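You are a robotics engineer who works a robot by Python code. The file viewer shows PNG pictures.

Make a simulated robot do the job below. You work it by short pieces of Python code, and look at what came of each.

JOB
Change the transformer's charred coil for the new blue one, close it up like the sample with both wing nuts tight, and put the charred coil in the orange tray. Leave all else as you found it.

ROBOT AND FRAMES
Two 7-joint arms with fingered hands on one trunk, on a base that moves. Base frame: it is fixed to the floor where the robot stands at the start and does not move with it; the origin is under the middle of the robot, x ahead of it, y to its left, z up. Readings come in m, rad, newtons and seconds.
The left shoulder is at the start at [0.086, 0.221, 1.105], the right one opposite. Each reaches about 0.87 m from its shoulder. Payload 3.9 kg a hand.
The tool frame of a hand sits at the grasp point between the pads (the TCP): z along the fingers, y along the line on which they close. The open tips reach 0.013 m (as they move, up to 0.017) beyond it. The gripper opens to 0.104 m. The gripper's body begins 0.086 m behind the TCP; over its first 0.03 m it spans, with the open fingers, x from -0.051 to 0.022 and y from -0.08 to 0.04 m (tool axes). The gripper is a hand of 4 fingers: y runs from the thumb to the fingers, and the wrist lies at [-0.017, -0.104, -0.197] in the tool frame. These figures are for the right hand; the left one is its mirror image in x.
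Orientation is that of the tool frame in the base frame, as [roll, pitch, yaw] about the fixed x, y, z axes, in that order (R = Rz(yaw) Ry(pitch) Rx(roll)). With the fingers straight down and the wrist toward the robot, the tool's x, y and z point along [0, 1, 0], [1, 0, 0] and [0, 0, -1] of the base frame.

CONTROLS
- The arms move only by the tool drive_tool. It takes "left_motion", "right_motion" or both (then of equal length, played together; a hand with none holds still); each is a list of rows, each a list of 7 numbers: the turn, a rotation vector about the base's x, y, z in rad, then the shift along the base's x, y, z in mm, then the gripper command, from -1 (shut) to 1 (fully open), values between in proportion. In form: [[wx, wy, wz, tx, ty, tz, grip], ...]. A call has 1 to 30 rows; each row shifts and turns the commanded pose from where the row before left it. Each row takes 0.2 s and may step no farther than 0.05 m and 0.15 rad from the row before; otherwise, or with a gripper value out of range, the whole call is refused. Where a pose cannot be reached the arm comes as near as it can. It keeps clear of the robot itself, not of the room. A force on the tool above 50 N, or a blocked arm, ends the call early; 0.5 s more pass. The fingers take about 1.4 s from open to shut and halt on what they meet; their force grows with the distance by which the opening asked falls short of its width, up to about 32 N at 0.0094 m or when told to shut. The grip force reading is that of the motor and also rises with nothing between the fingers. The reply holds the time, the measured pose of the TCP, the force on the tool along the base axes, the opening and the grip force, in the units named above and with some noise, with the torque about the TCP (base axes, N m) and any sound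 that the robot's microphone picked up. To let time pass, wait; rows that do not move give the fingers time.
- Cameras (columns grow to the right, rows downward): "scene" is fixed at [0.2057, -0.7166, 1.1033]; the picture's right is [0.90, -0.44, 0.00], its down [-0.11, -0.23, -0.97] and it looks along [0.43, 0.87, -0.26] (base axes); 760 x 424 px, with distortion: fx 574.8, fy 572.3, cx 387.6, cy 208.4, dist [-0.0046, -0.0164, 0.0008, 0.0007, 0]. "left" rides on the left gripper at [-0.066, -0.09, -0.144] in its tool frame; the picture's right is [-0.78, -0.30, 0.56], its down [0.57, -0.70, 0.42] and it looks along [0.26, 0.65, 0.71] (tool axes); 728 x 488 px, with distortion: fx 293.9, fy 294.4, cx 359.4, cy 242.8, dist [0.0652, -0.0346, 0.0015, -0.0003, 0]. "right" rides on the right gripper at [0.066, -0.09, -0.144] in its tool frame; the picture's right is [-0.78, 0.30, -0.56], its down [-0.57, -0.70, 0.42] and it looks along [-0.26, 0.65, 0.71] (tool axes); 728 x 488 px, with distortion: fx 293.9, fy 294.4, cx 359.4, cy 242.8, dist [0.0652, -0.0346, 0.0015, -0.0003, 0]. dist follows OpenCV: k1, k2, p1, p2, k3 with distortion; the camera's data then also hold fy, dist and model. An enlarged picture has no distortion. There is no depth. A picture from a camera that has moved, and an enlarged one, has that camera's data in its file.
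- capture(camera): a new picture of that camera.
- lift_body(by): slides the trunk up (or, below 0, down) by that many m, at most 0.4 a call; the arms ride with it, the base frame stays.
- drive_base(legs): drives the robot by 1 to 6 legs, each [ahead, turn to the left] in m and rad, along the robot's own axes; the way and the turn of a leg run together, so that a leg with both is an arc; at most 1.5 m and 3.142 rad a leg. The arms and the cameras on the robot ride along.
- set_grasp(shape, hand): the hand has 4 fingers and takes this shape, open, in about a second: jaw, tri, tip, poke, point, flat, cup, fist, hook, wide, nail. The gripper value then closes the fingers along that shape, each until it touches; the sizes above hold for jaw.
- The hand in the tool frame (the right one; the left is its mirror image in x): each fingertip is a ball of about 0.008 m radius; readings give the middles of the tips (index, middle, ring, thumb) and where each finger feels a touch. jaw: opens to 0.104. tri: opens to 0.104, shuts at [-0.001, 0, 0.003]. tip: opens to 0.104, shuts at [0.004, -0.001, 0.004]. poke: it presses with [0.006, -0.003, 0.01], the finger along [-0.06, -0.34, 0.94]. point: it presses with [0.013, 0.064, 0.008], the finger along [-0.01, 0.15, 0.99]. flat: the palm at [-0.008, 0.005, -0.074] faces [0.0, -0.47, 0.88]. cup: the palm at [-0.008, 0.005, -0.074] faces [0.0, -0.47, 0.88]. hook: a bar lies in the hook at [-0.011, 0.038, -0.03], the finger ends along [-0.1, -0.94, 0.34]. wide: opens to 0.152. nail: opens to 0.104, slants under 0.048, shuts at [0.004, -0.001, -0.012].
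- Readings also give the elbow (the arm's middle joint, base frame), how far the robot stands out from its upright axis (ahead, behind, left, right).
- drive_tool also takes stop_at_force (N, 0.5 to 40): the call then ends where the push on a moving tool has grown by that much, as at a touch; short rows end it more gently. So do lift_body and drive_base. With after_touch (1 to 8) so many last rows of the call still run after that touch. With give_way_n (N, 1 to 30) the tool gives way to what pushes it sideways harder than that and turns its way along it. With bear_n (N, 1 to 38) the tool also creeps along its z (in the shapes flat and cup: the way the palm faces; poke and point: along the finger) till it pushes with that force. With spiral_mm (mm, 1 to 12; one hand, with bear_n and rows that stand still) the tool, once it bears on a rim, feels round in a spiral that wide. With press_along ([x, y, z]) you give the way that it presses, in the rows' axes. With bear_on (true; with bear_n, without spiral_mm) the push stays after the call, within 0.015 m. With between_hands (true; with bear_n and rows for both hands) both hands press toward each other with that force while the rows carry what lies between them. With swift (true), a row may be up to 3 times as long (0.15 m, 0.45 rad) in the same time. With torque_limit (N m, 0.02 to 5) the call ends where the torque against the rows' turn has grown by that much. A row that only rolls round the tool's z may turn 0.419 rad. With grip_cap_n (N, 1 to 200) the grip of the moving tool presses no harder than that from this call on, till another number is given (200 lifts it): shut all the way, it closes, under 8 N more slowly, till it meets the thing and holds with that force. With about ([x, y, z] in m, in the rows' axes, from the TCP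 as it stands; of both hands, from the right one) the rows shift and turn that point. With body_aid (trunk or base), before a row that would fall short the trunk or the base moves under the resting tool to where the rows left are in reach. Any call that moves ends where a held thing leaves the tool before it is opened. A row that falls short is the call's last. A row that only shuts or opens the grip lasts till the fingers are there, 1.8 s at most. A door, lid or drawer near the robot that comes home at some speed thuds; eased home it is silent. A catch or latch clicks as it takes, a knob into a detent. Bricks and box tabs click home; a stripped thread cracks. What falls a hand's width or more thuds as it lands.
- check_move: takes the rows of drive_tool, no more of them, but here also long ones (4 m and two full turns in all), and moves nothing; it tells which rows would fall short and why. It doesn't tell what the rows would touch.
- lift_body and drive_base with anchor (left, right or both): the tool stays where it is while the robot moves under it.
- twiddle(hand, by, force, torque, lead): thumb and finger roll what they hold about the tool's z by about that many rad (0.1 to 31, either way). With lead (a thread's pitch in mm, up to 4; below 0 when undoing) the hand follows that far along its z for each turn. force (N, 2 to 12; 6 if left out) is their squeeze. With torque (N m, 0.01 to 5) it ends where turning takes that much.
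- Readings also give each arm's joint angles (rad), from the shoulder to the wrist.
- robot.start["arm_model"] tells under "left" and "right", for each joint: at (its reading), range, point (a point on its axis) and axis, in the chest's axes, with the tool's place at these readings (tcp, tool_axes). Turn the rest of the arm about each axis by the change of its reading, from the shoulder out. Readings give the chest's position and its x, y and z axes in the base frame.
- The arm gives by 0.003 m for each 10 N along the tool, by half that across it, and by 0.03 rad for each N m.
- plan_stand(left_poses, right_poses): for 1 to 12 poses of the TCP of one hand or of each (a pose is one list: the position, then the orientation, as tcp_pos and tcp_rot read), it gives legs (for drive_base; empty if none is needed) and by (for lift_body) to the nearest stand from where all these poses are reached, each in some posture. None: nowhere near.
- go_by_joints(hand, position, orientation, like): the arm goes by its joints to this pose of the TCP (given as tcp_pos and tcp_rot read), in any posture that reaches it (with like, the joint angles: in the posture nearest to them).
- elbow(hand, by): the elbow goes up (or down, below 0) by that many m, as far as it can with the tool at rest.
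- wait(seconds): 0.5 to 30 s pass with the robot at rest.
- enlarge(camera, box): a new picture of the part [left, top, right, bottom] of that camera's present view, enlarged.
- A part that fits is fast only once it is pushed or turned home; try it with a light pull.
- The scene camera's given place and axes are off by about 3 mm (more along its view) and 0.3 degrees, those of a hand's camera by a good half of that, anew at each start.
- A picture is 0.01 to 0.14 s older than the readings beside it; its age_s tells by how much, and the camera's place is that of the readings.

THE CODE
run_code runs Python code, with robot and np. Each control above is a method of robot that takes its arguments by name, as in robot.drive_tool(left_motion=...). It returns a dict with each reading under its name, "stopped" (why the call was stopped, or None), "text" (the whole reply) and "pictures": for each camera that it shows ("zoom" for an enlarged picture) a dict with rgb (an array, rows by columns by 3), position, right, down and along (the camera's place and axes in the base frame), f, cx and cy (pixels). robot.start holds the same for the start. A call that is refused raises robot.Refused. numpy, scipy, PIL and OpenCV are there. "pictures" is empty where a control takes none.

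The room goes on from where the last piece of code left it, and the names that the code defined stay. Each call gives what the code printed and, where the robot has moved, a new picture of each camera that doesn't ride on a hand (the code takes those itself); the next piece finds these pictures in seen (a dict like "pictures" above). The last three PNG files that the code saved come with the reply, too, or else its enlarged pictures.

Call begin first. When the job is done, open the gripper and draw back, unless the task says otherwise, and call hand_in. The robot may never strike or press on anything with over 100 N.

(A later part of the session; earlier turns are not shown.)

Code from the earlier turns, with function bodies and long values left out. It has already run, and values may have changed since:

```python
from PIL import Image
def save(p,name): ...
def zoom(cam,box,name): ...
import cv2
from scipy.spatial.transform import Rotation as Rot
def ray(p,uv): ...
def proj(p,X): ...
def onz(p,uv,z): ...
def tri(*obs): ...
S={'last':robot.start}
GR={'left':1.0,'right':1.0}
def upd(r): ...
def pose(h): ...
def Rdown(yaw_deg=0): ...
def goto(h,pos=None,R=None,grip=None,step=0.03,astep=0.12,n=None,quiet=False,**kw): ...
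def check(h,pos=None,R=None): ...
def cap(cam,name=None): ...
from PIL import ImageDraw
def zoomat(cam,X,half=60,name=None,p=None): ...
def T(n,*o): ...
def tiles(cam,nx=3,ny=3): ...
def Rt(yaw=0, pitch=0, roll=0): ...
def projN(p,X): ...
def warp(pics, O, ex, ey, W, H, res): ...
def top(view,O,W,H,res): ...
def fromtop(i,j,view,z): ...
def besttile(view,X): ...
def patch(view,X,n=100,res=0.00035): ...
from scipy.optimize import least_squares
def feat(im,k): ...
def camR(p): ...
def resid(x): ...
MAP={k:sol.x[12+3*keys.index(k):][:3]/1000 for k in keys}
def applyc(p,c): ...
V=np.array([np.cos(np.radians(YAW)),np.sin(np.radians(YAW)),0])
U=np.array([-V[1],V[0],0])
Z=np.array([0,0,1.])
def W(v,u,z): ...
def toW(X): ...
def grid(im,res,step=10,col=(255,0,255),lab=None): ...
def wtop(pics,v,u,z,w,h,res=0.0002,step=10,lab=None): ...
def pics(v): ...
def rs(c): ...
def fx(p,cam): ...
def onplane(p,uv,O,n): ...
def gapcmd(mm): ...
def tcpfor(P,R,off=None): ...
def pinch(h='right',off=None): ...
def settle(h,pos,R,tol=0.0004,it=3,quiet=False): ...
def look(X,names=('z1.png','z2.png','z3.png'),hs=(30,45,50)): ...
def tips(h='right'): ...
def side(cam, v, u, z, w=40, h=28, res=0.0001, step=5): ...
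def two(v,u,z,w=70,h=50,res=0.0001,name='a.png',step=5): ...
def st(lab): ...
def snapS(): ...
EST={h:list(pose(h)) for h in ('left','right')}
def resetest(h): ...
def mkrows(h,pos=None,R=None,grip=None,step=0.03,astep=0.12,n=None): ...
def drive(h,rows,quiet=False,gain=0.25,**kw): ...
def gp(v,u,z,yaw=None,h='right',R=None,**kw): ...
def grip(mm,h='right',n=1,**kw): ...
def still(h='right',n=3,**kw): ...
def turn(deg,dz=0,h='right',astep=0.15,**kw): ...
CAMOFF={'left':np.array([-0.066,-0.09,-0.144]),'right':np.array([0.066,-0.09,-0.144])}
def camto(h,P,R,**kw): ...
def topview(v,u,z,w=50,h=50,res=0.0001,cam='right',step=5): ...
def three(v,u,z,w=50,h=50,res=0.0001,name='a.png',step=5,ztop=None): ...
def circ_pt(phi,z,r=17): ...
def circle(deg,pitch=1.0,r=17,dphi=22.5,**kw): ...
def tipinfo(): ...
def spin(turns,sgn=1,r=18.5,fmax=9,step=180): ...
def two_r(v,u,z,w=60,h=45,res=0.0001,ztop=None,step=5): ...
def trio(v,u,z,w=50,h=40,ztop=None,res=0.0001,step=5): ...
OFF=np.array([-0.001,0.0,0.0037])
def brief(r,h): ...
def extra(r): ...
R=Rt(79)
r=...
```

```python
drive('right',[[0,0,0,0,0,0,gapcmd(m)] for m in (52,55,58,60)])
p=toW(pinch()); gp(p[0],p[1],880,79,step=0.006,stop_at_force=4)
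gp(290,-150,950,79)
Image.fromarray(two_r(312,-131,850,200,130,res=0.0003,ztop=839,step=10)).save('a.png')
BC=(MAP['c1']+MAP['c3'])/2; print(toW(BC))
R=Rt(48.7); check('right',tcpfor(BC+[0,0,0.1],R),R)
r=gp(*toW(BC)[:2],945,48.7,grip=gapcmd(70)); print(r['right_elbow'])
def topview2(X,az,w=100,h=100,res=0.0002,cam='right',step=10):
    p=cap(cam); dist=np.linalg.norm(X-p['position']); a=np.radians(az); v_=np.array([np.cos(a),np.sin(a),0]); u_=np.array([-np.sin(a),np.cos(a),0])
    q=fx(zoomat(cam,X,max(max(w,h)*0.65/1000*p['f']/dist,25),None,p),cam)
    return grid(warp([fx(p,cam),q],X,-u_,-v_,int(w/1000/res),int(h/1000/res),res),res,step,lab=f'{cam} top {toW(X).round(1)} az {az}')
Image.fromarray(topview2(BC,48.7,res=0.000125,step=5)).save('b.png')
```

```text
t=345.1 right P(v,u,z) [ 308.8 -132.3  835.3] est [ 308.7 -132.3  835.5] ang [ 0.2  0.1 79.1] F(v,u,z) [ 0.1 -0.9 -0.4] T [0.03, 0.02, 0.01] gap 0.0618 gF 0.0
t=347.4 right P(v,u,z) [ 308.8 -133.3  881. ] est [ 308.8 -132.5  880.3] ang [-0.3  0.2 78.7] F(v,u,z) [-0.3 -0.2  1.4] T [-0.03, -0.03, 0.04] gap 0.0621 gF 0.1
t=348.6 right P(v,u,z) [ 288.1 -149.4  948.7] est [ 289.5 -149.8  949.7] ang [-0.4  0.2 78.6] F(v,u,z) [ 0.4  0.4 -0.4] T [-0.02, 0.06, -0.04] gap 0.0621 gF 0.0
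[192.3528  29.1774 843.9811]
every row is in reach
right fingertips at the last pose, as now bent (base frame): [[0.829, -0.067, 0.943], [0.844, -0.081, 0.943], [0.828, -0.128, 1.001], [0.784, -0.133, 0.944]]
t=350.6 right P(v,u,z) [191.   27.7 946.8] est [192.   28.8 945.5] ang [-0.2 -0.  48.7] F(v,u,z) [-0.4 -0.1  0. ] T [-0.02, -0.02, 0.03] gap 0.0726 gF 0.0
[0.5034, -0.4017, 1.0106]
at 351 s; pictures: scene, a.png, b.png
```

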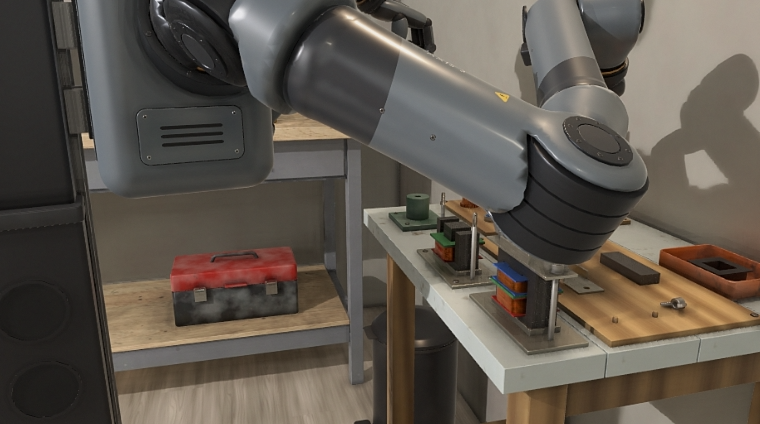

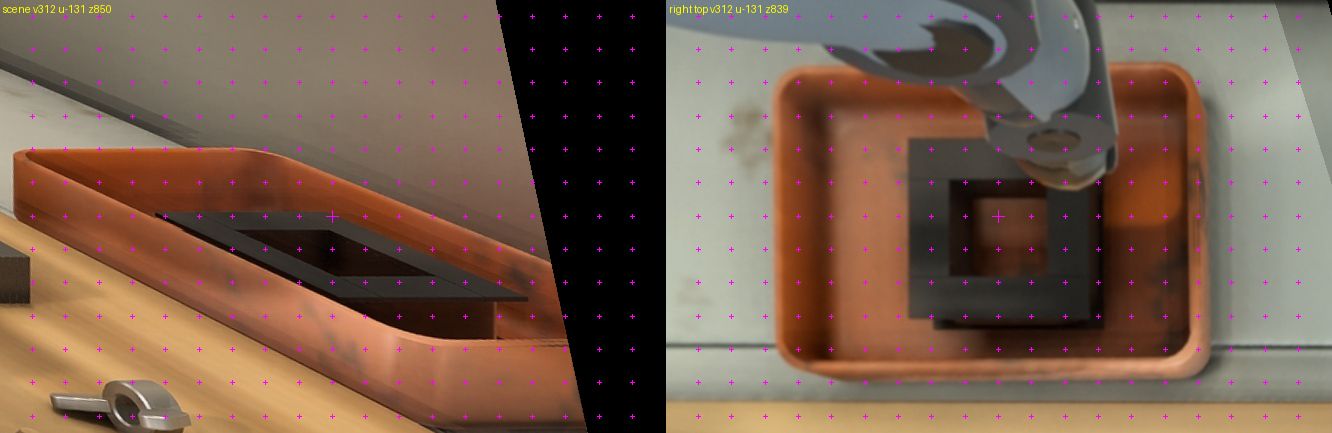

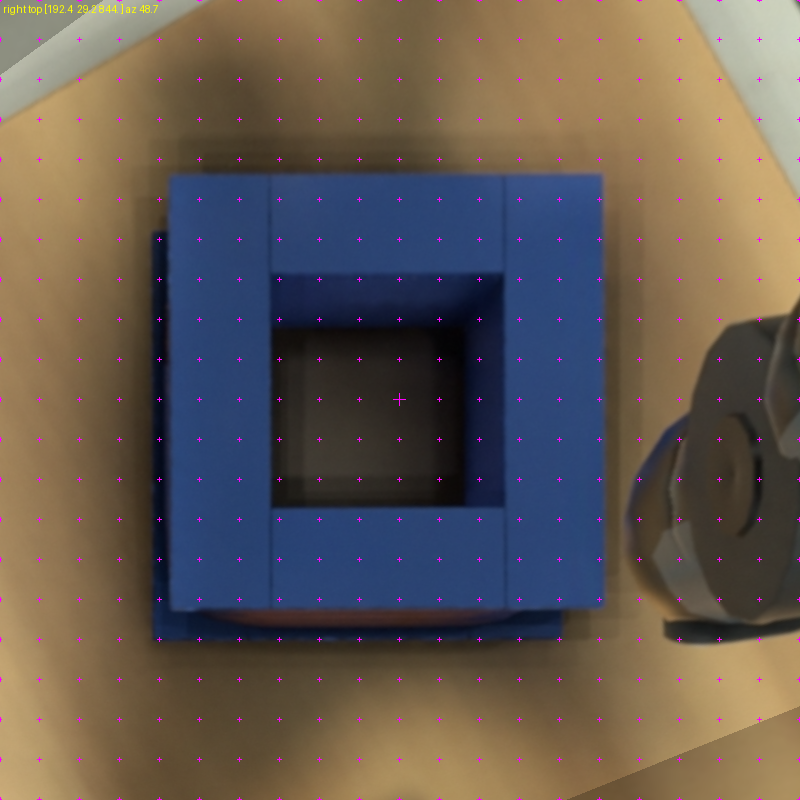

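```python
r=upd(robot.drive_base(legs=[[-0.15,0.0]],anchor='right')); resetest('left'); resetest('right'); brief(r,'right')
print(r['robot x, y, heading'],r['chest position'],r['right_elbow'],r['left_elbow'])
R=Rt(48.9); check('right',tcpfor(BC+[0,0,-0.008],R),R)
```

```text
t=354.2 right P(v,u,z) [191.9  25.1 944.9] est [191.9  25.1 944.9] ang [-0.1 -0.  48.4] F(v,u,z) [0.5 0.4 0.8] T [0.01, 0.01, 0.01] gap 0.0726 gF 0.1
[0.084, -0.0031, -0.007] [0.0853, 0.0001, 1.1338] [0.4337, -0.3166, 1.0593] [0.3036, 0.4166, 0.9659]
every row is in reach
right fingertips at the last pose, as now bent (base frame): [[0.83, -0.062, 0.836], [0.847, -0.076, 0.836], [0.828, -0.127, 0.894], [0.78, -0.136, 0.837]]
at 354 s; pictures: scene
```

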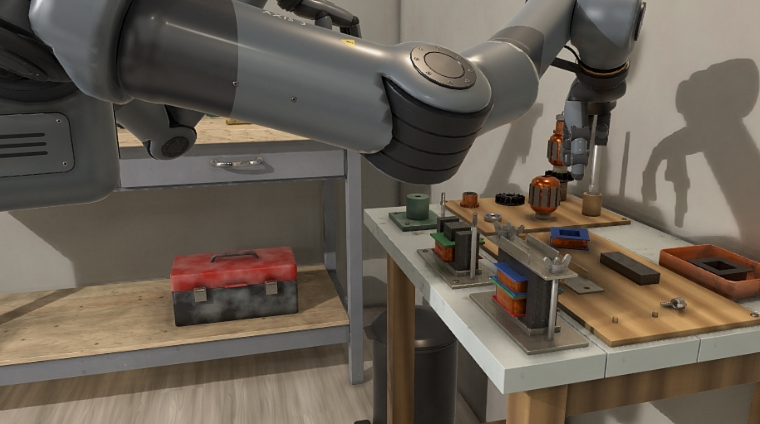

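```python
b=toW(BC)
gp(b[0]-0.5,b[1]+0.7,900,48.9); gp(b[0]-0.5,b[1]+0.7,870,48.9)
ims=[topview2(BC,48.9,res=0.0002,step=5)]
r=gp(b[0]-0.5,b[1]+0.7,839.5,48.9,step=0.005,stop_at_force=3); print(r['right_elbow'],tips())
ims+= [topview2(BC,48.9,res=0.0002,step=5), side('scene',b[0],b[1],845,100,100,0.0002)]
Image.fromarray(np.hstack(ims)).save('a.png')
```

```text
t=355.0 right P(v,u,z) [189.8  31.8 899.7] est [191.3  30.3 899.9] ang [-0.1 -0.  48.9] F(v,u,z) [-0.1  0.1 -0.4] T [-0.01, -0.04, -0.01] gap 0.0726 gF 0.1
t=355.7 right P(v,u,z) [190.3  31.9 869.7] est [191.5  30.4 869.9] ang [-0.1 -0.1 48.9] F(v,u,z) [-0.7 -0.7 -0.5] T [-0.01, -0.04, 0.02] gap 0.0726 gF 0.0
t=357.4 right P(v,u,z) [192.9  29.  840.4] est [192.1  29.7 839.7] ang [-0.1 -0.  48.9] F(v,u,z) [0.1 0.2 0.7] T [0.0, 0.02, -0.02] gap 0.0726 gF 0.0
[0.4203, -0.3052, 1.0181] [[204.3, 73.1, 840.6], [223.6, 61.9, 840.3], [169.4, -9.0, 840.5]]
at 357 s; pictures: scene, a.png
```

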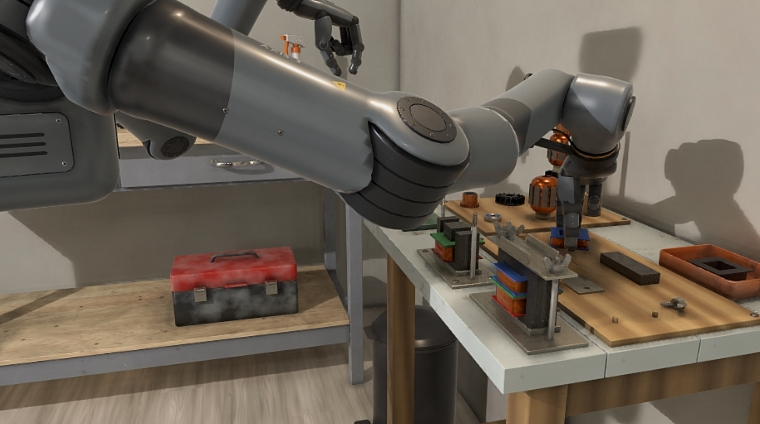

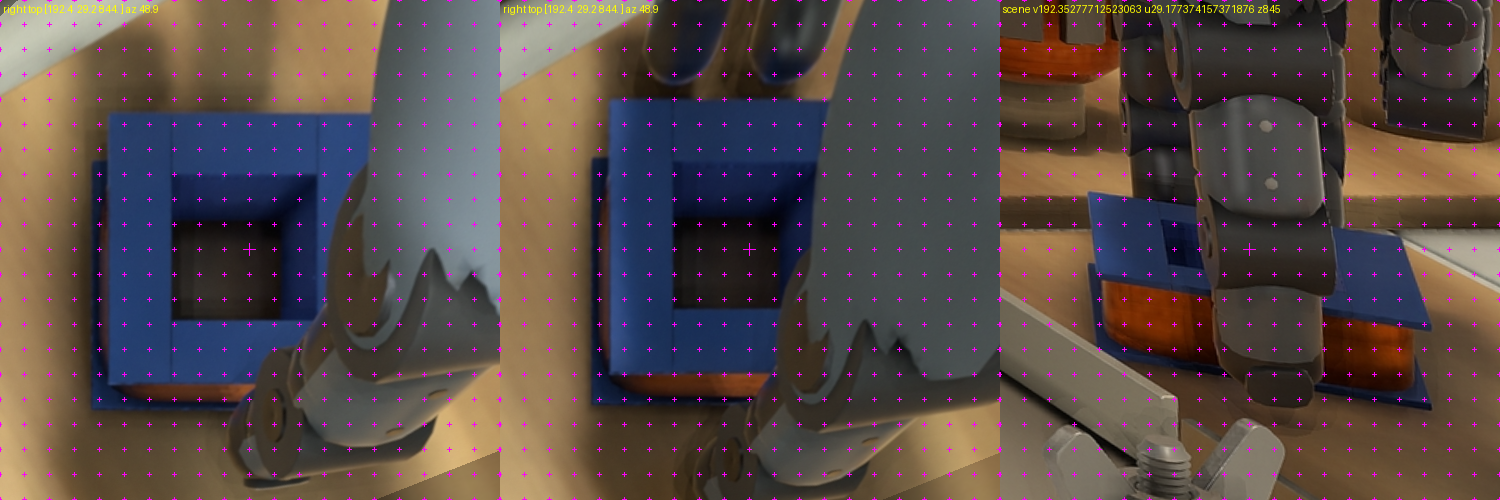

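```python
drive('right',[[0,0,0,0.6,0.6,-1.5,GR['right']]],gain=0)
r=grip(None,grip_cap_n=10); still(n=3); print(tips(),S['last'].get('right_touch'))
r=drive('right',[[0,0,0,0,0,4,-1]]*5,stop_at_force=6,gain=0); still(n=3); print(S['last']['right_mean force'],S['last'].get('right_touch'))
X=pinch()+[0,0,0.0047]
Image.fromarray(np.hstack([topview2(X,48.9,res=0.0002,step=5), side('scene',b[0],b[1],860,100,100,0.0002)])).save('a.png')
```

```text
t=358.0 right P(v,u,z) [192.4  29.3 838.5] est [192.6  30.4 838.2] ang [-0.1 -0.1 48.9] F(v,u,z) [ 0.6  0.6 -0.1] T [0.03, 0.0, 0.02] gap 0.0726 gF 0.1
t=359.7 right P(v,u,z) [192.4  29.3 838.2] est [192.6  30.4 838.2] ang [-0.1 -0.1 48.9] F(v,u,z) [0.4 0.5 0.9] T [0.03, -0.03, 0.02] gap 0.0484 gF 9.8
t=360.4 right P(v,u,z) [192.4  29.4 838.5] est [192.6  30.4 838.2] ang [-0.1 -0.1 48.9] F(v,u,z) [-0.1  1.1  0.5] T [0.03, -0.02, -0.04] gap 0.0479 gF 9.9
[[199.2, 61.8, 837.4], [216.2, 51.4, 838.6], [174.2, 1.5, 838.9]] [[0.0103, 0.0261, 0.0043], [-0.0107, 0.0265, 0.004], None, [0.0005, -0.028, 0.0028]]
t=361.8 right P(v,u,z) [192.7  28.6 860.3] est [192.6  30.4 858.2] ang [-0.1 -0.1 48.9] F(v,u,z) [ 0.2 -0.1 -1.5] T [0.0, 0.0, -0.05] gap 0.0479 gF 10.2
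t=362.5 right P(v,u,z) [192.9  28.5 860.3] est [192.6  30.4 858.2] ang [-0.1 -0.1 48.9] F(v,u,z) [-0.3 -0.6 -1. ] T [0.03, 0.0, 0.02] gap 0.0479 gF 9.9
[0.0, -0.25, -1.39] [[0.0093, 0.0255, 0.0035], [-0.0118, 0.0262, 0.0043], None, [0.0001, -0.0286, 0.0026]]
at 363 s; pictures: scene, a.png
```

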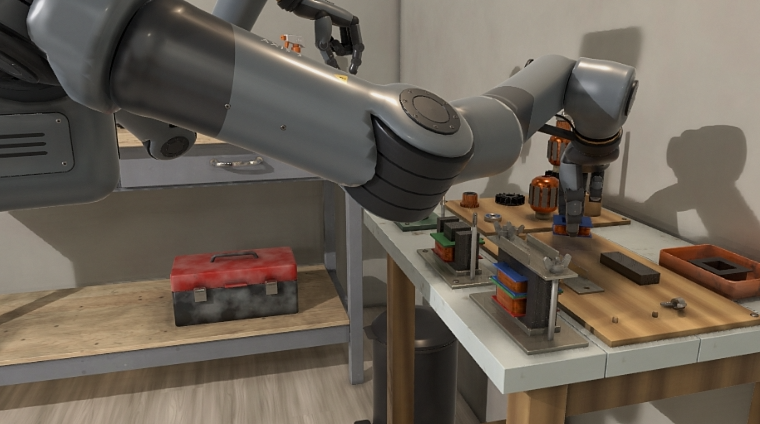

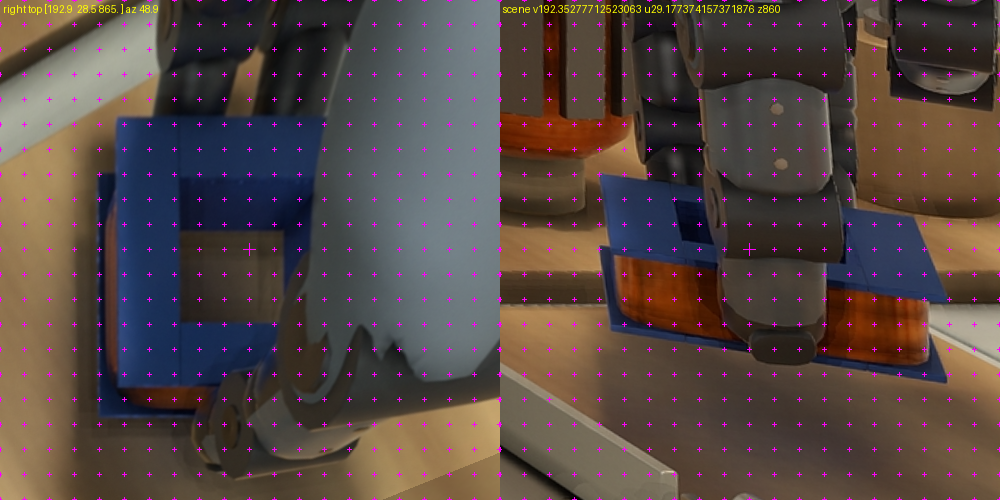

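```python
gp(b[0],b[1],960,48.9,step=0.02); gp(110,-10,960,-11,step=0.02)
r=upd(robot.drive_base(legs=[[-0.085,0.0]],anchor='right')); resetest('left'); resetest('right'); print(r['robot x, y, heading'],r['right_elbow'])
r=upd(robot.lift_body(by=-0.035,anchor='right')); resetest('left'); resetest('right'); brief(r,'right'); print(r['chest position'],r['right_elbow'],r['left_tcp_pos'])
gp(-1.3,0,940,-11,step=0.02)
check('left',[0.50,0.12,0.95],Rt(-8,-20))
r=goto('left',[0.50,0.12,0.95],Rt(-8,-20))
Rl=Rt(-8,-32); check('left',W(-265,0,945)-Rl.apply(CAMOFF['left']),Rl)
r=camto('left',W(-265,0,945),Rl); print(r['left_elbow'],r['left_joint angles'])
cap('left','l.png');
```

```text
t=364.2 right P(v,u,z) [192.7  27.2 960. ] est [192.4  28.7 960. ] ang [-0.1 -0.1 48.9] F(v,u,z) [ 0.2  0.1 -1.2] T [0.05, 0.01, 0.01] gap 0.0479 gF 9.6
t=366.5 right P(v,u,z) [110.1  -9.3 960.1] est [110.   -9.8 960. ] ang [  0.1   0.1 -10.9] F(v,u,z) [-0.   0.1 -0.9] T [-0.04, -0.01, 0.0] gap 0.0479 gF 10.4
[0.002, -0.001, -0.011] [0.348, -0.3054, 1.0429]
t=370.1 right P(v,u,z) [112.8  -8.8 959.9] est [112.8  -8.8 959.9] ang [ -0.2   0.1 -10.8] F(v,u,z) [-0.8 -0.7 -1.1] T [0.05, -0.01, -0.02] gap 0.0479 gF 10.3
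[0.003, 0.0008, 1.0999] [0.3551, -0.3043, 1.0243] [0.5229, 0.2743, 1.0425]
t=371.7 right P(v,u,z) [ -0.7   1.5 939.8] est [ -1.2   0.4 940. ] ang [ -0.1   0.  -10.9] F(v,u,z) [ 0.2  0.2 -1.9] T [0.01, 0.02, 0.0] gap 0.0479 gF 10.0
every row is in reach
left fingertips at the last pose, as now bent (base frame): [[0.512, 0.111, 0.951], [0.483, 0.134, 0.992], [0.479, 0.154, 0.999], [0.487, 0.123, 0.943]]
t=373.6 left P(v,u,z) [-156.8  188.8  945.1] est [-154.9  187.7  946.2] ang [ -0.3 -20.   -7.8] F(v,u,z) [0.4 0.1 0.4] T [0.01, -0.01, 0.01] gap 0.0115 gF 0.1
every row is in reach
left fingertips at the last pose, as now bent (base frame): [[0.528, -0.009, 0.875], [0.492, 0.016, 0.908], [0.486, 0.036, 0.913], [0.506, 0.003, 0.861]]
t=375.1 left P(v,u,z) [-117.2   73.   867.9] est [-114.8   73.   867.5] ang [ -0.1 -31.8  -8. ] F(v,u,z) [-0.5  0.6 -0.3] T [-0.02, 0.01, 0.01] gap 0.0115 gF 0.0
[0.1494, 0.2983, 0.8283] [0.19, 0.354, -0.895, 2.173, -0.565, -1.225, 0.946]
at 375 s; pictures: scene, l.png
```

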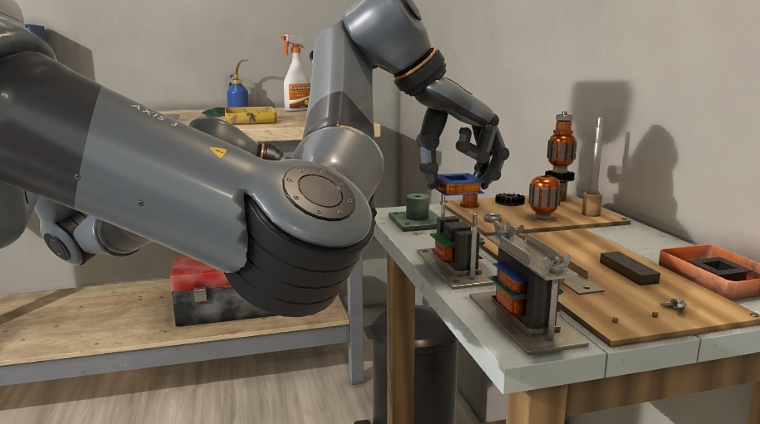

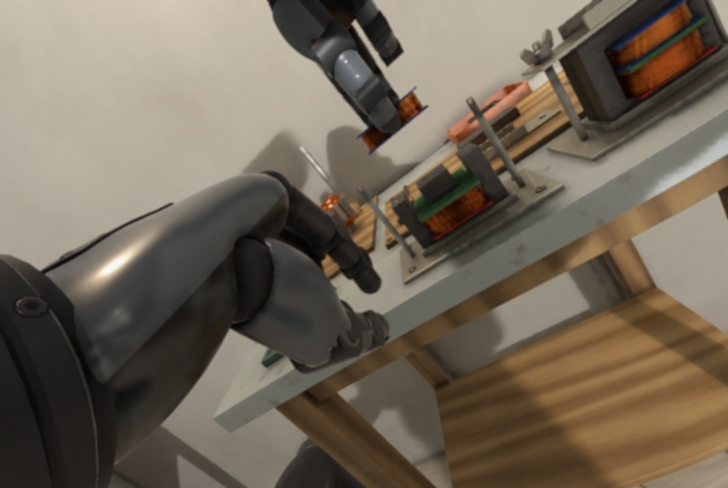

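```python
gp(-1.3,0,915,-11,step=0.008); gp(-1.3,0,895,-11,step=0.004,stop_at_force=3)
def box_edges(v0,v1,u0,u1,z0,z1):
    c=lambda v,u,z:np.array([v,u,z],float)
    E=[]
    for z in (z0,z1): E+=[(c(v0,u0,z),c(v1,u0,z)),(c(v1,u0,z),c(v1,u1,z)),(c(v1,u1,z),c(v0,u1,z)),(c(v0,u1,z),c(v0,u0,z))]
    E+=[(c(v,u,z0),c(v,u,z1)) for v in (v0,v1) for u in (u0,u1)]
    return E
def rect(v0,v1,u0,u1,z): return box_edges(v0,v1,u0,u1,z,z)[:4]
CORE=rect(-14,14,-42,-28,880.3)+rect(-14,14,28,42,880.3)+rect(-14,14,-14,14,880.3)+[(np.array([-14.,u,863]),np.array([-14.,u,880.3])) for u in (-42,-28,-14,14,28,42)]
COIL=rect(-27,27,-27,27,16)+rect(-14.6,14.6,-14.6,14.6,16)+rect(-27,27,-27,27,0)
def place(E,x):
    R=Rot.from_rotvec(np.radians(x[3:6])); return [(R.apply(a)+x[:3],R.apply(b)+x[:3]) for a,b in E]
def overlay(q,sets,scale=2):
    im=Image.fromarray(q['rgb']).resize((q['rgb'].shape[1]*scale,q['rgb'].shape[0]*scale),Image.BICUBIC); dr=ImageDraw.Draw(im)
    for E,col in sets:
        for a,b in E:
            n=max(2,int(np.linalg.norm(b-a)/1.5))
            for t in np.linspace(0,1,n+1):
                x,y=(proj(q,W(*(a+(b-a)*t)))+0.5)*scale-0.5; dr.ellipse([x-1,y-1,x+1,y+1],fill=col)
    return np.array(im)
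X=W(0,0,885)
Q={c:fx(zoomat(c,X,h),c) for c,h in (('scene',28),('left',50),('right',75))}
x0=np.array([0,0,884.3,0,0,0.])
for c in Q: Image.fromarray(overlay(Q[c],[(CORE,(0,255,0)),(place(COIL,x0),(255,255,0))])).save(f'o_{c}.png')
```

```text
t=376.3 right P(v,u,z) [ -3.2  -0.7 916.5] est [ -1.8  -0.2 915.4] ang [ -0.1   0.1 -10.8] F(v,u,z) [ 0.6  0.3 -1.3] T [0.0, 0.03, 0.0] gap 0.0479 gF 9.8
t=377.8 right P(v,u,z) [ -1.3   0.9 894.6] est [ -1.3   0.2 894.9] ang [ -0.2   0.1 -10.8] F(v,u,z) [ 0.1  0.3 -1.1] T [-0.01, 0.0, 0.03] gap 0.0479 gF 9.8
at 378 s; pictures: scene, o_scene.png, o_left.png, o_right.png
```

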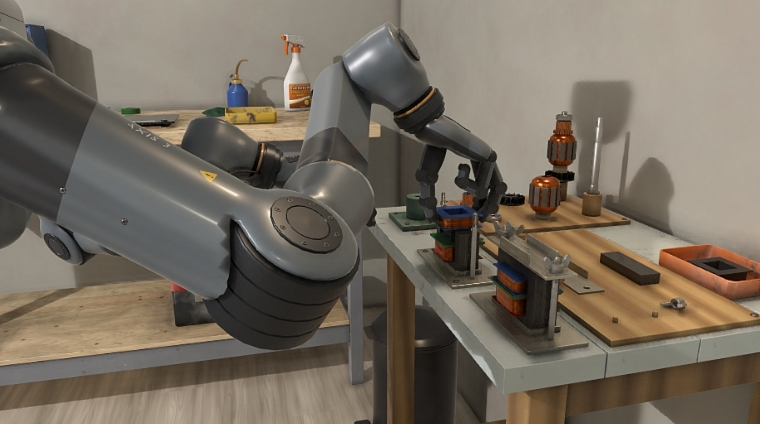

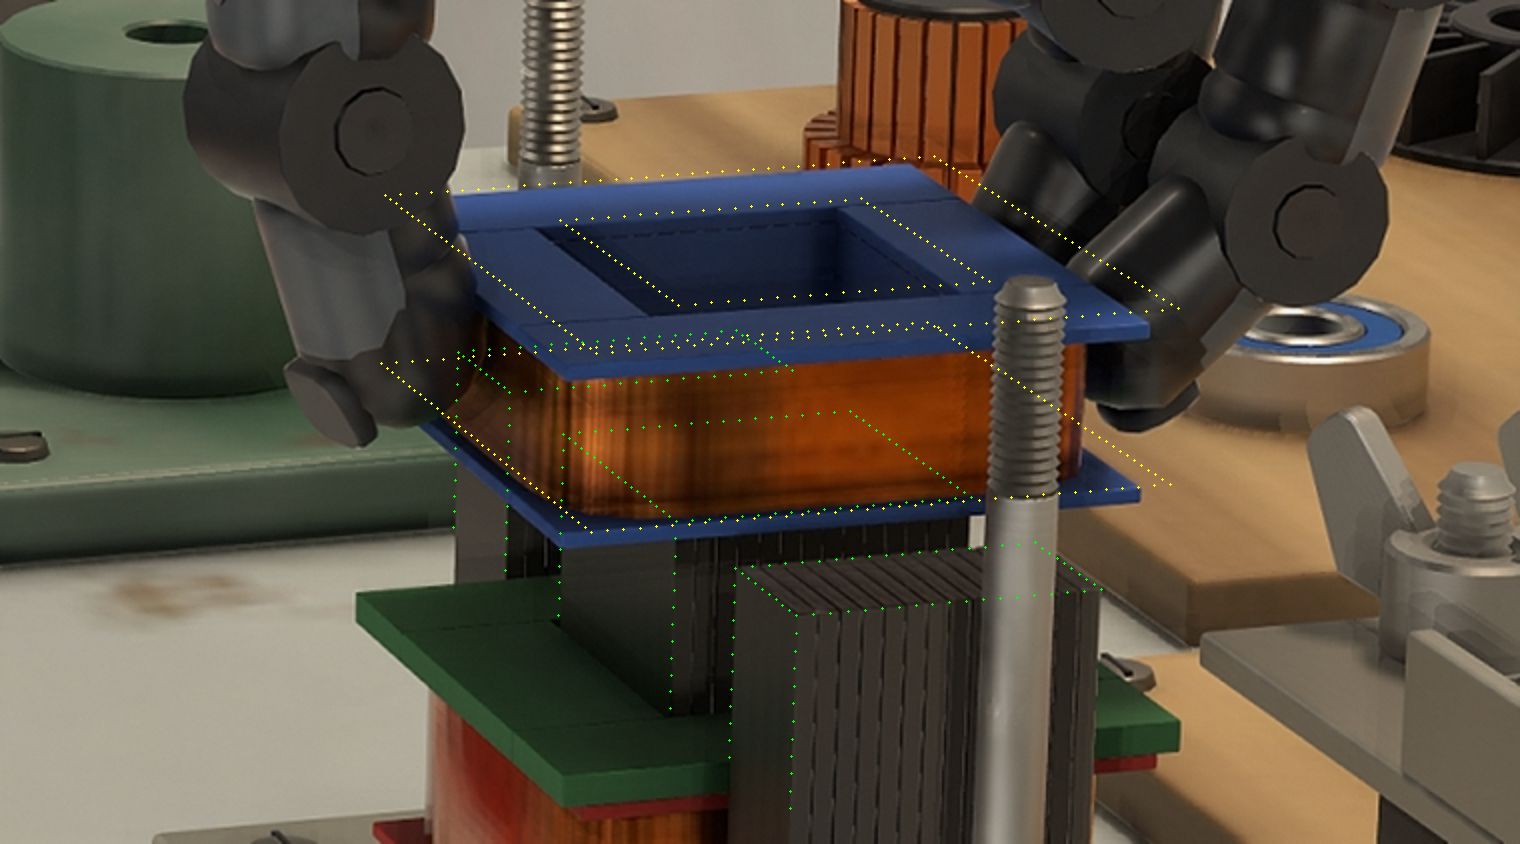

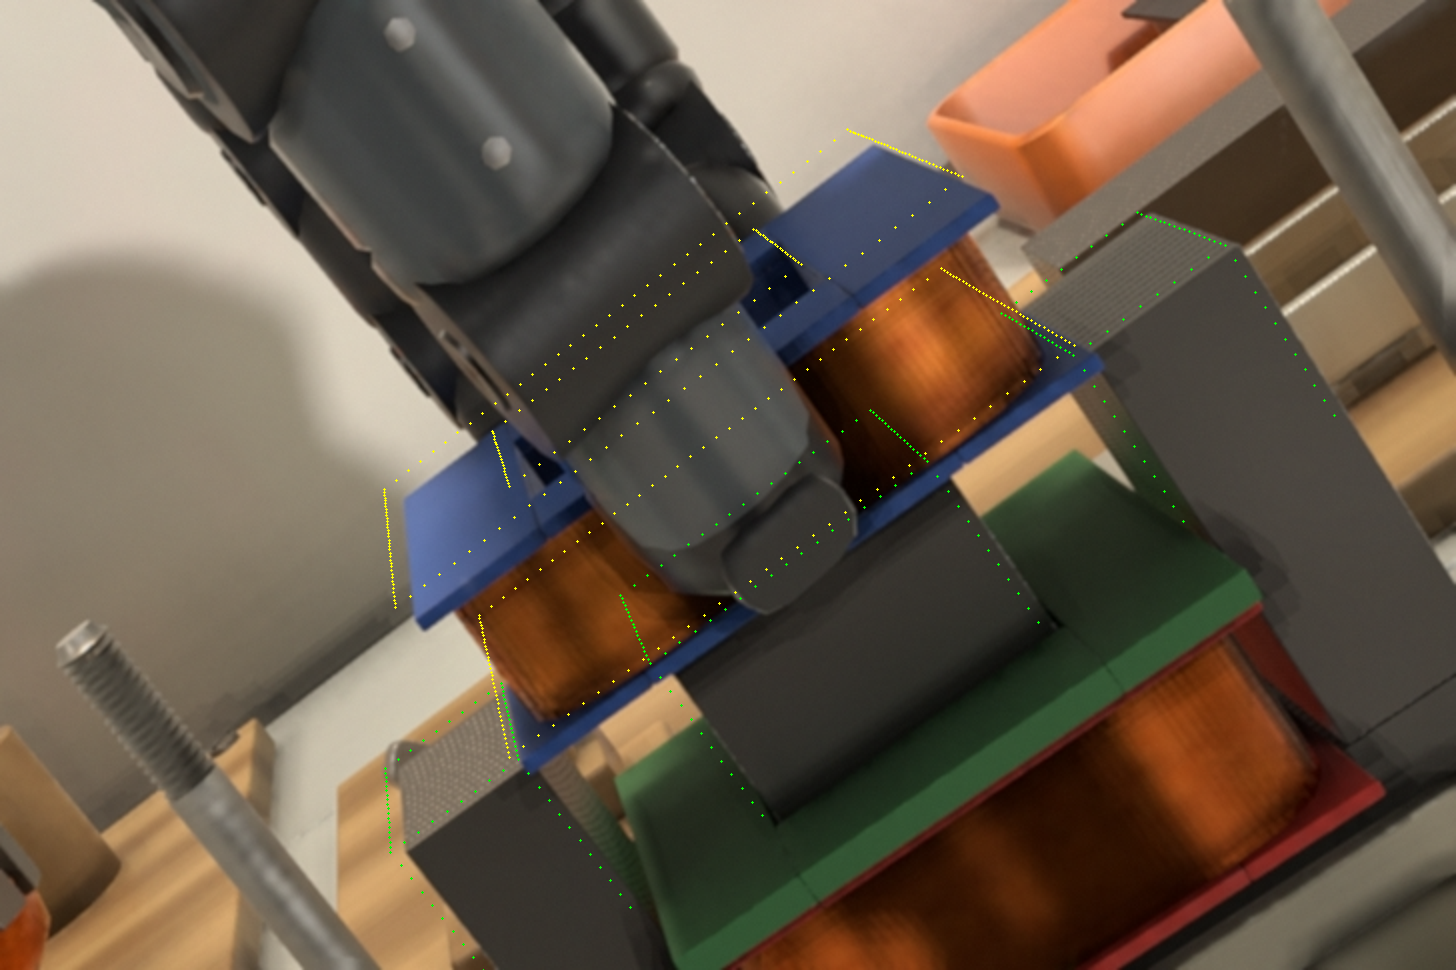

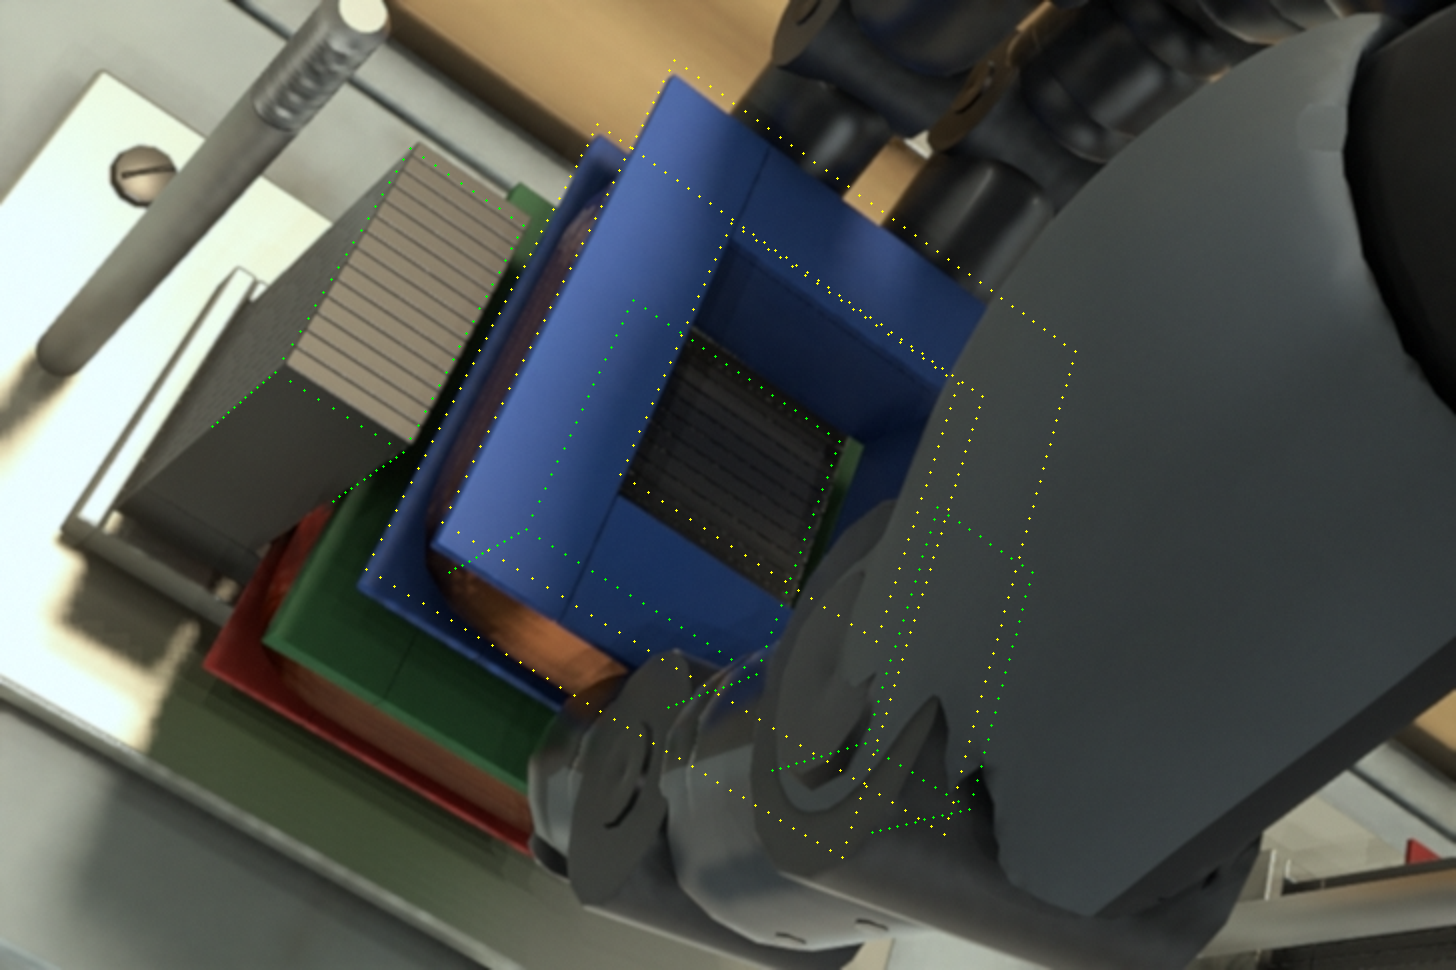

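```python
def fitpose(Q,fixed,moving,x0,scale=2):
    cams=[c for c in ('left','right') if c in fixed]
    def rs(x):
        r=[];R=Rot.from_rotvec(np.radians(x[3:6]))
        for c in Q:
            dq=x[6+3*cams.index(c):][:3] if c in cams else np.zeros(3)
            for src,mv in ((fixed.get(c,[]),False),(moving.get(c,[]),True)):
                for P,uv in src:
                    P=np.array(P,float); P=R.apply(P)+x[:3] if mv else P
                    o,d=ray(Q[c],(np.array(uv)+0.5)/scale-0.5); e=W(*(P-dq))-o; r+=list((e-d*(e@d))*1000/0.2)
        return np.r_[r,x[6:]/1.2,x[3:6]/10]
    s=least_squares(rs,np.r_[x0,np.zeros(3*len(cams))],loss='soft_l1')
    n=len(rs(s.x))-3*len(cams)-3
    print('pose',s.x[:6].round(2),'cam',s.x[6:].round(1),'res',(np.linalg.norm(rs(s.x)[:n].reshape(-1,3),axis=1)*0.2).round(1))
    return s.x[:6]
fixed={'left':[((-14,42,880.3),(407,849)),((-14,-42,880.3),(1241,245)),((14,-42,880.3),(1150,213)),((-14,14,862.7),(777,823)),((-14,-14,862.7),(1058,625))],
'right':[((14,42,880.3),(418,143)),((14,28,880.3),(530,220)),((-14,42,880.3),(287,362)),((-14,28,880.3),(411,443))]}
moving={'scene':[((-27,-27,16),(569,365)),((27,-27,16),(1149,322)),((27,27,16),(907,165)),((-27,-27,0),(562,548)),((27,-27,0),(1139,501)),((-14.6,14.6,16),(536,228)),((14.6,14.6,16),(838,207))],
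'left':[((27,27,16),(405,497)),((27,-27,16),(877,143)),((-27,-27,0),(1102,367)),((-27,27,0),(527,771)),((-27,27,14.5),(422,630)),((-27,-27,14.5),(998,208))],
'right':[((27,27,16),(672,74)),((-27,27,16),(437,538)),((14.6,14.6,16),(731,238)),((-14.6,14.6,16),(619,494))]}
xc=fitpose(Q,fixed,moving,x0)
```

```text
pose [ -2.59   0.14 883.53   0.77   0.31  -0.29] cam [-0.4  1.   0.9 -1.   0.3 -0.4] res [0.2 0.3 0.4 0.4 0.1 0.1 0.1 0.3 0.1 0.1 0.4 0.3 0.2 0.1 0.3 0.1 0.3 0.4 0.1 0.2 0.3 0.2 0.1 0.1 0.2 0.3]
at 378 s; pictures: none, as the robot has not moved
```

```python
def blue(im):
    im=im.astype(np.float32); return cv2.GaussianBlur(np.clip((im[...,2]-im[...,0]-8)/20,0,1),(0,0),0.8)
Q0=dict(Q); camL=np.array([-0.4,1.0,0.9])
def trackcoil(xg,show=False):
    X=W(0,0,885); Qn={c:fx(zoomat(c,X,h),c) for c,h in (('scene',28),('left',50))}
    Qn['left']=dict(Q0['left'],rgb=Qn['left']['rgb']) if abs(Qn['left']['cx']-Q0['left']['cx'])+abs(Qn['left']['cy']-Q0['left']['cy'])<0.2 else dict(Qn['left'],**{k:Q0['left'][k] for k in ('position','right','down','along')})
    obs=[]
    for c in Qn:
        b0=blue(Q0[c]['rgb']); b1=blue(Qn[c]['rgb']); dq=camL if c=='left' else 0
        for P,uv in moving[c]:
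            if abs(P[0])<20: continue
            P=np.array(P,float); P0=Rot.from_rotvec(np.radians(xc[3:])).apply(P)+xc[:3]; P1=Rot.from_rotvec(np.radians(xg[3:])).apply(P)+xg[:3]
            a=proj(Q0[c],W(*(P0-dq))); b=proj(Qn[c],W(*(P1-dq)))
            tp=cv2.getRectSubPix(b0,(41,41),tuple(map(float,a))); im=cv2.getRectSubPix(b1,(81,81),tuple(map(float,b)))
            m=cv2.resize(cv2.matchTemplate(im,tp,cv2.TM_CCOEFF_NORMED),None,fx=4,fy=4,interpolation=cv2.INTER_CUBIC);_,mx,_,(i,j)=cv2.minMaxLoc(m)
            if mx>0.85: obs.append((c,P,b+(np.array([i,j])+0.5)/4-0.5-20,dq))
    def rs(x):
        r=[];R=Rot.from_rotvec(np.radians(x[3:6]))
        for c,P,uv,dq in obs:
            o,d=ray(Qn[c],uv); e=W(*(R.apply(P)+x[:3]-dq))-o; r+=list((e-d*(e@d))*1000/0.1)
        return np.r_[r,(x[3:]-xg[3:])/3]
    s=least_squares(rs,xg,loss='soft_l1'); print('   coil',s.x.round(2),len(obs),'max res',round(np.abs(rs(s.x)[:-3]).max()*0.1,2))
    if show:
        for c in Qn: Image.fromarray(overlay(Qn[c],[],1)).save(f'o_{c}.png')
    return s.x
def nudge(dv=0,du=0,dz=0,rv=0,ru=0,rz=0,n=1,h='right',about=None,**kw):
    w=np.radians(rv)*V+np.radians(ru)*U+np.radians(rz)*Z; d=dv*V+du*U+dz*Z
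    ab=EST[h][1].apply(OFF) if about is None else about
    if np.linalg.norm(w)>0: kw['about']=[float(x) for x in ab]
    kw.setdefault('gain',0)
    return drive(h,[[*(w/n),*(d/n),GR[h]]]*n,**kw)
nudge(2.6,-0.1,-1.0,-0.7,-0.3,0.3,n=2)
xn=trackcoil(np.array([0,0,882.5,0,0,0.]))
```

```text
t=378.6 right P(v,u,z) [  0.7  -0.2 893.5] est [  1.3   0.1 893.9] ang [ -0.7  -0.3 -10.8] F(v,u,z) [-0.9 -0.2 -1.3] T [0.0, -0.01, 0.0] gap 0.0479 gF 10.1
   coil [  0.24   0.23 882.05   0.35   0.13  -0.04] 11 max res 0.14
at 379 s; pictures: scene, 889_zoom.png, 891_zoom.png
```

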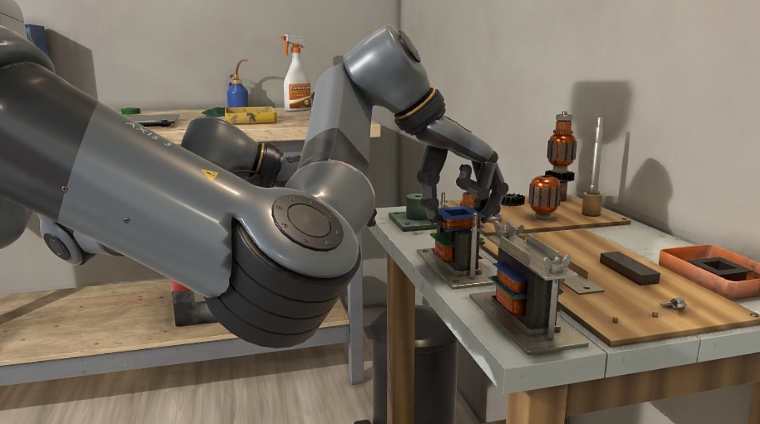

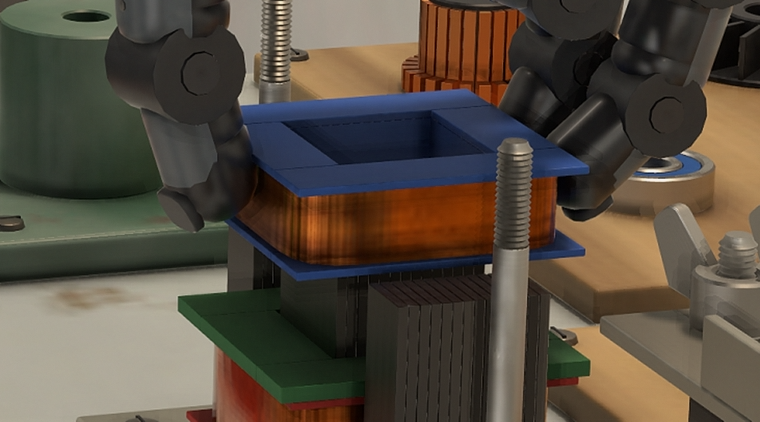

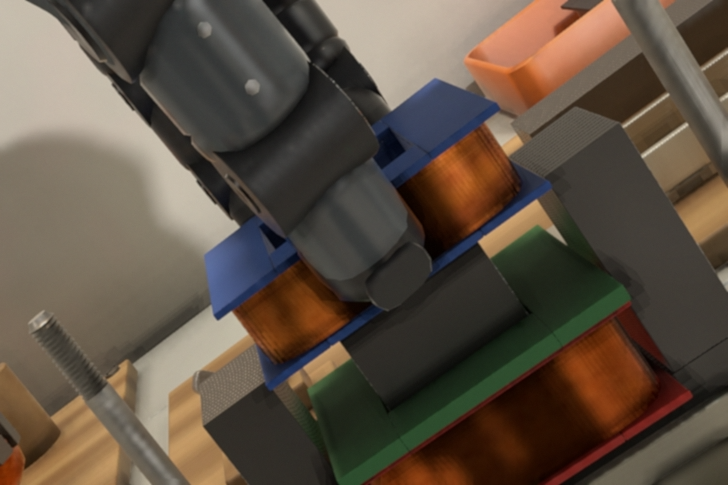

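```python
r=nudge(-0.1,-0.1,-5,n=4,stop_at_force=3); still(n=3); print(S['last']['right_mean force'])
xn=trackcoil(np.array([0,0,879.5 if r['stopped'] else 877.2,0,0,0.]))
```

```text
t=379.8 right P(v,u,z) [  0.9  -0.9 889. ] est [  1.2   0.  888.9] ang [ -0.7  -0.3 -10.8] F(v,u,z) [-0.4 -0.4 -1.4] T [0.01, -0.01, 0.01] gap 0.0479 gF 10.1
t=380.5 right P(v,u,z) [  0.8  -0.8 889.2] est [  1.2   0.  888.9] ang [ -0.7  -0.3 -10.8] F(v,u,z) [ 0.2 -1.2 -1.4] T [0.03, 0.02, -0.03] gap 0.0479 gF 10.0
[0.16, 0.09, -1.16]
   coil [  0.03  -0.31 877.44   0.55   0.23   0.35] 11 max res 0.13
at 381 s; pictures: scene, 896_zoom.png, 898_zoom.png
```

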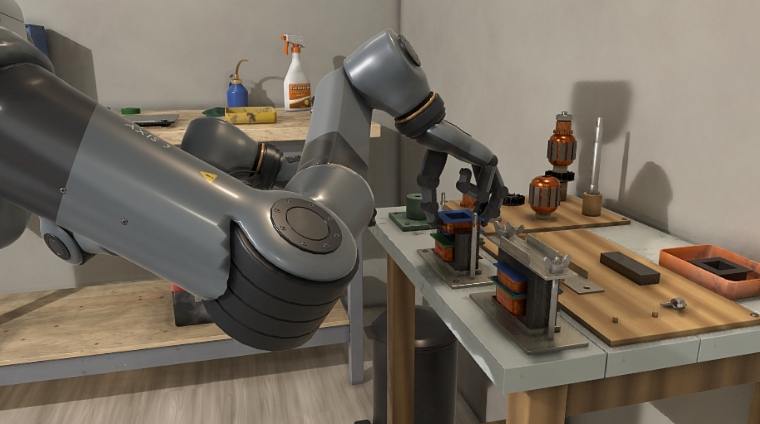

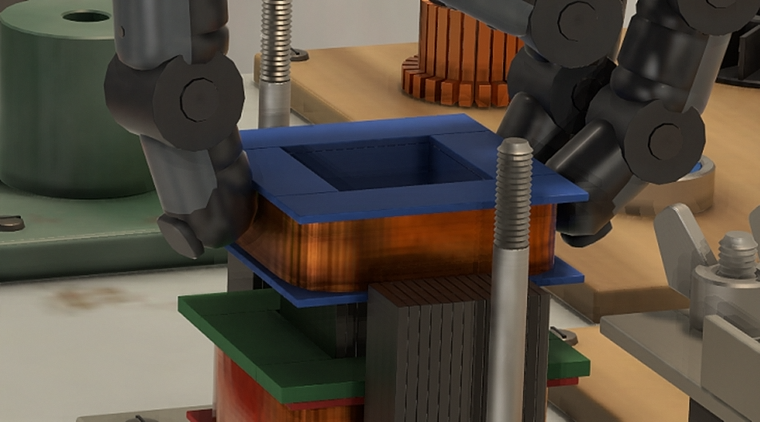

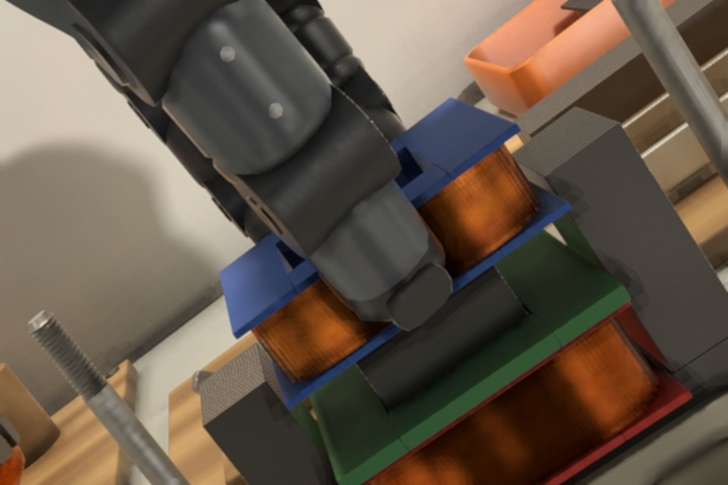

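```python
r=nudge(0,0.2,-17,n=9,stop_at_force=4); still(n=3); print(S['last']['right_mean force'],S['last'].get('right_touch'))
Image.fromarray(trio(0,0,872,110,70,res=0.0002,ztop=878.7)).save('a.png')
zoomat('scene',W(0,0,872),28,'z1.png');
```

```text
t=382.8 right P(v,u,z) [  1.1  -0.1 873.4] est [  1.2   0.2 871.9] ang [ -0.7  -0.4 -10.8] F(v,u,z) [-0.2 -0.1  2.2] T [-0.02, 0.02, -0.02] gap 0.0479 gF 9.6
t=383.4 right P(v,u,z) [  1.2  -0.2 873.3] est [  1.2   0.2 871.9] ang [ -0.7  -0.3 -10.8] F(v,u,z) [ 0.8 -0.8  2.4] T [0.0, 0.04, 0.06] gap 0.0483 gF 10.3
[0.28, -0.21, 2.15] [[0.0105, 0.0246, 0.0043], [-0.0106, 0.0248, 0.0048], None, [0.0, -0.0292, 0.0031]]
at 383 s; pictures: scene, a.png, z1.png
```

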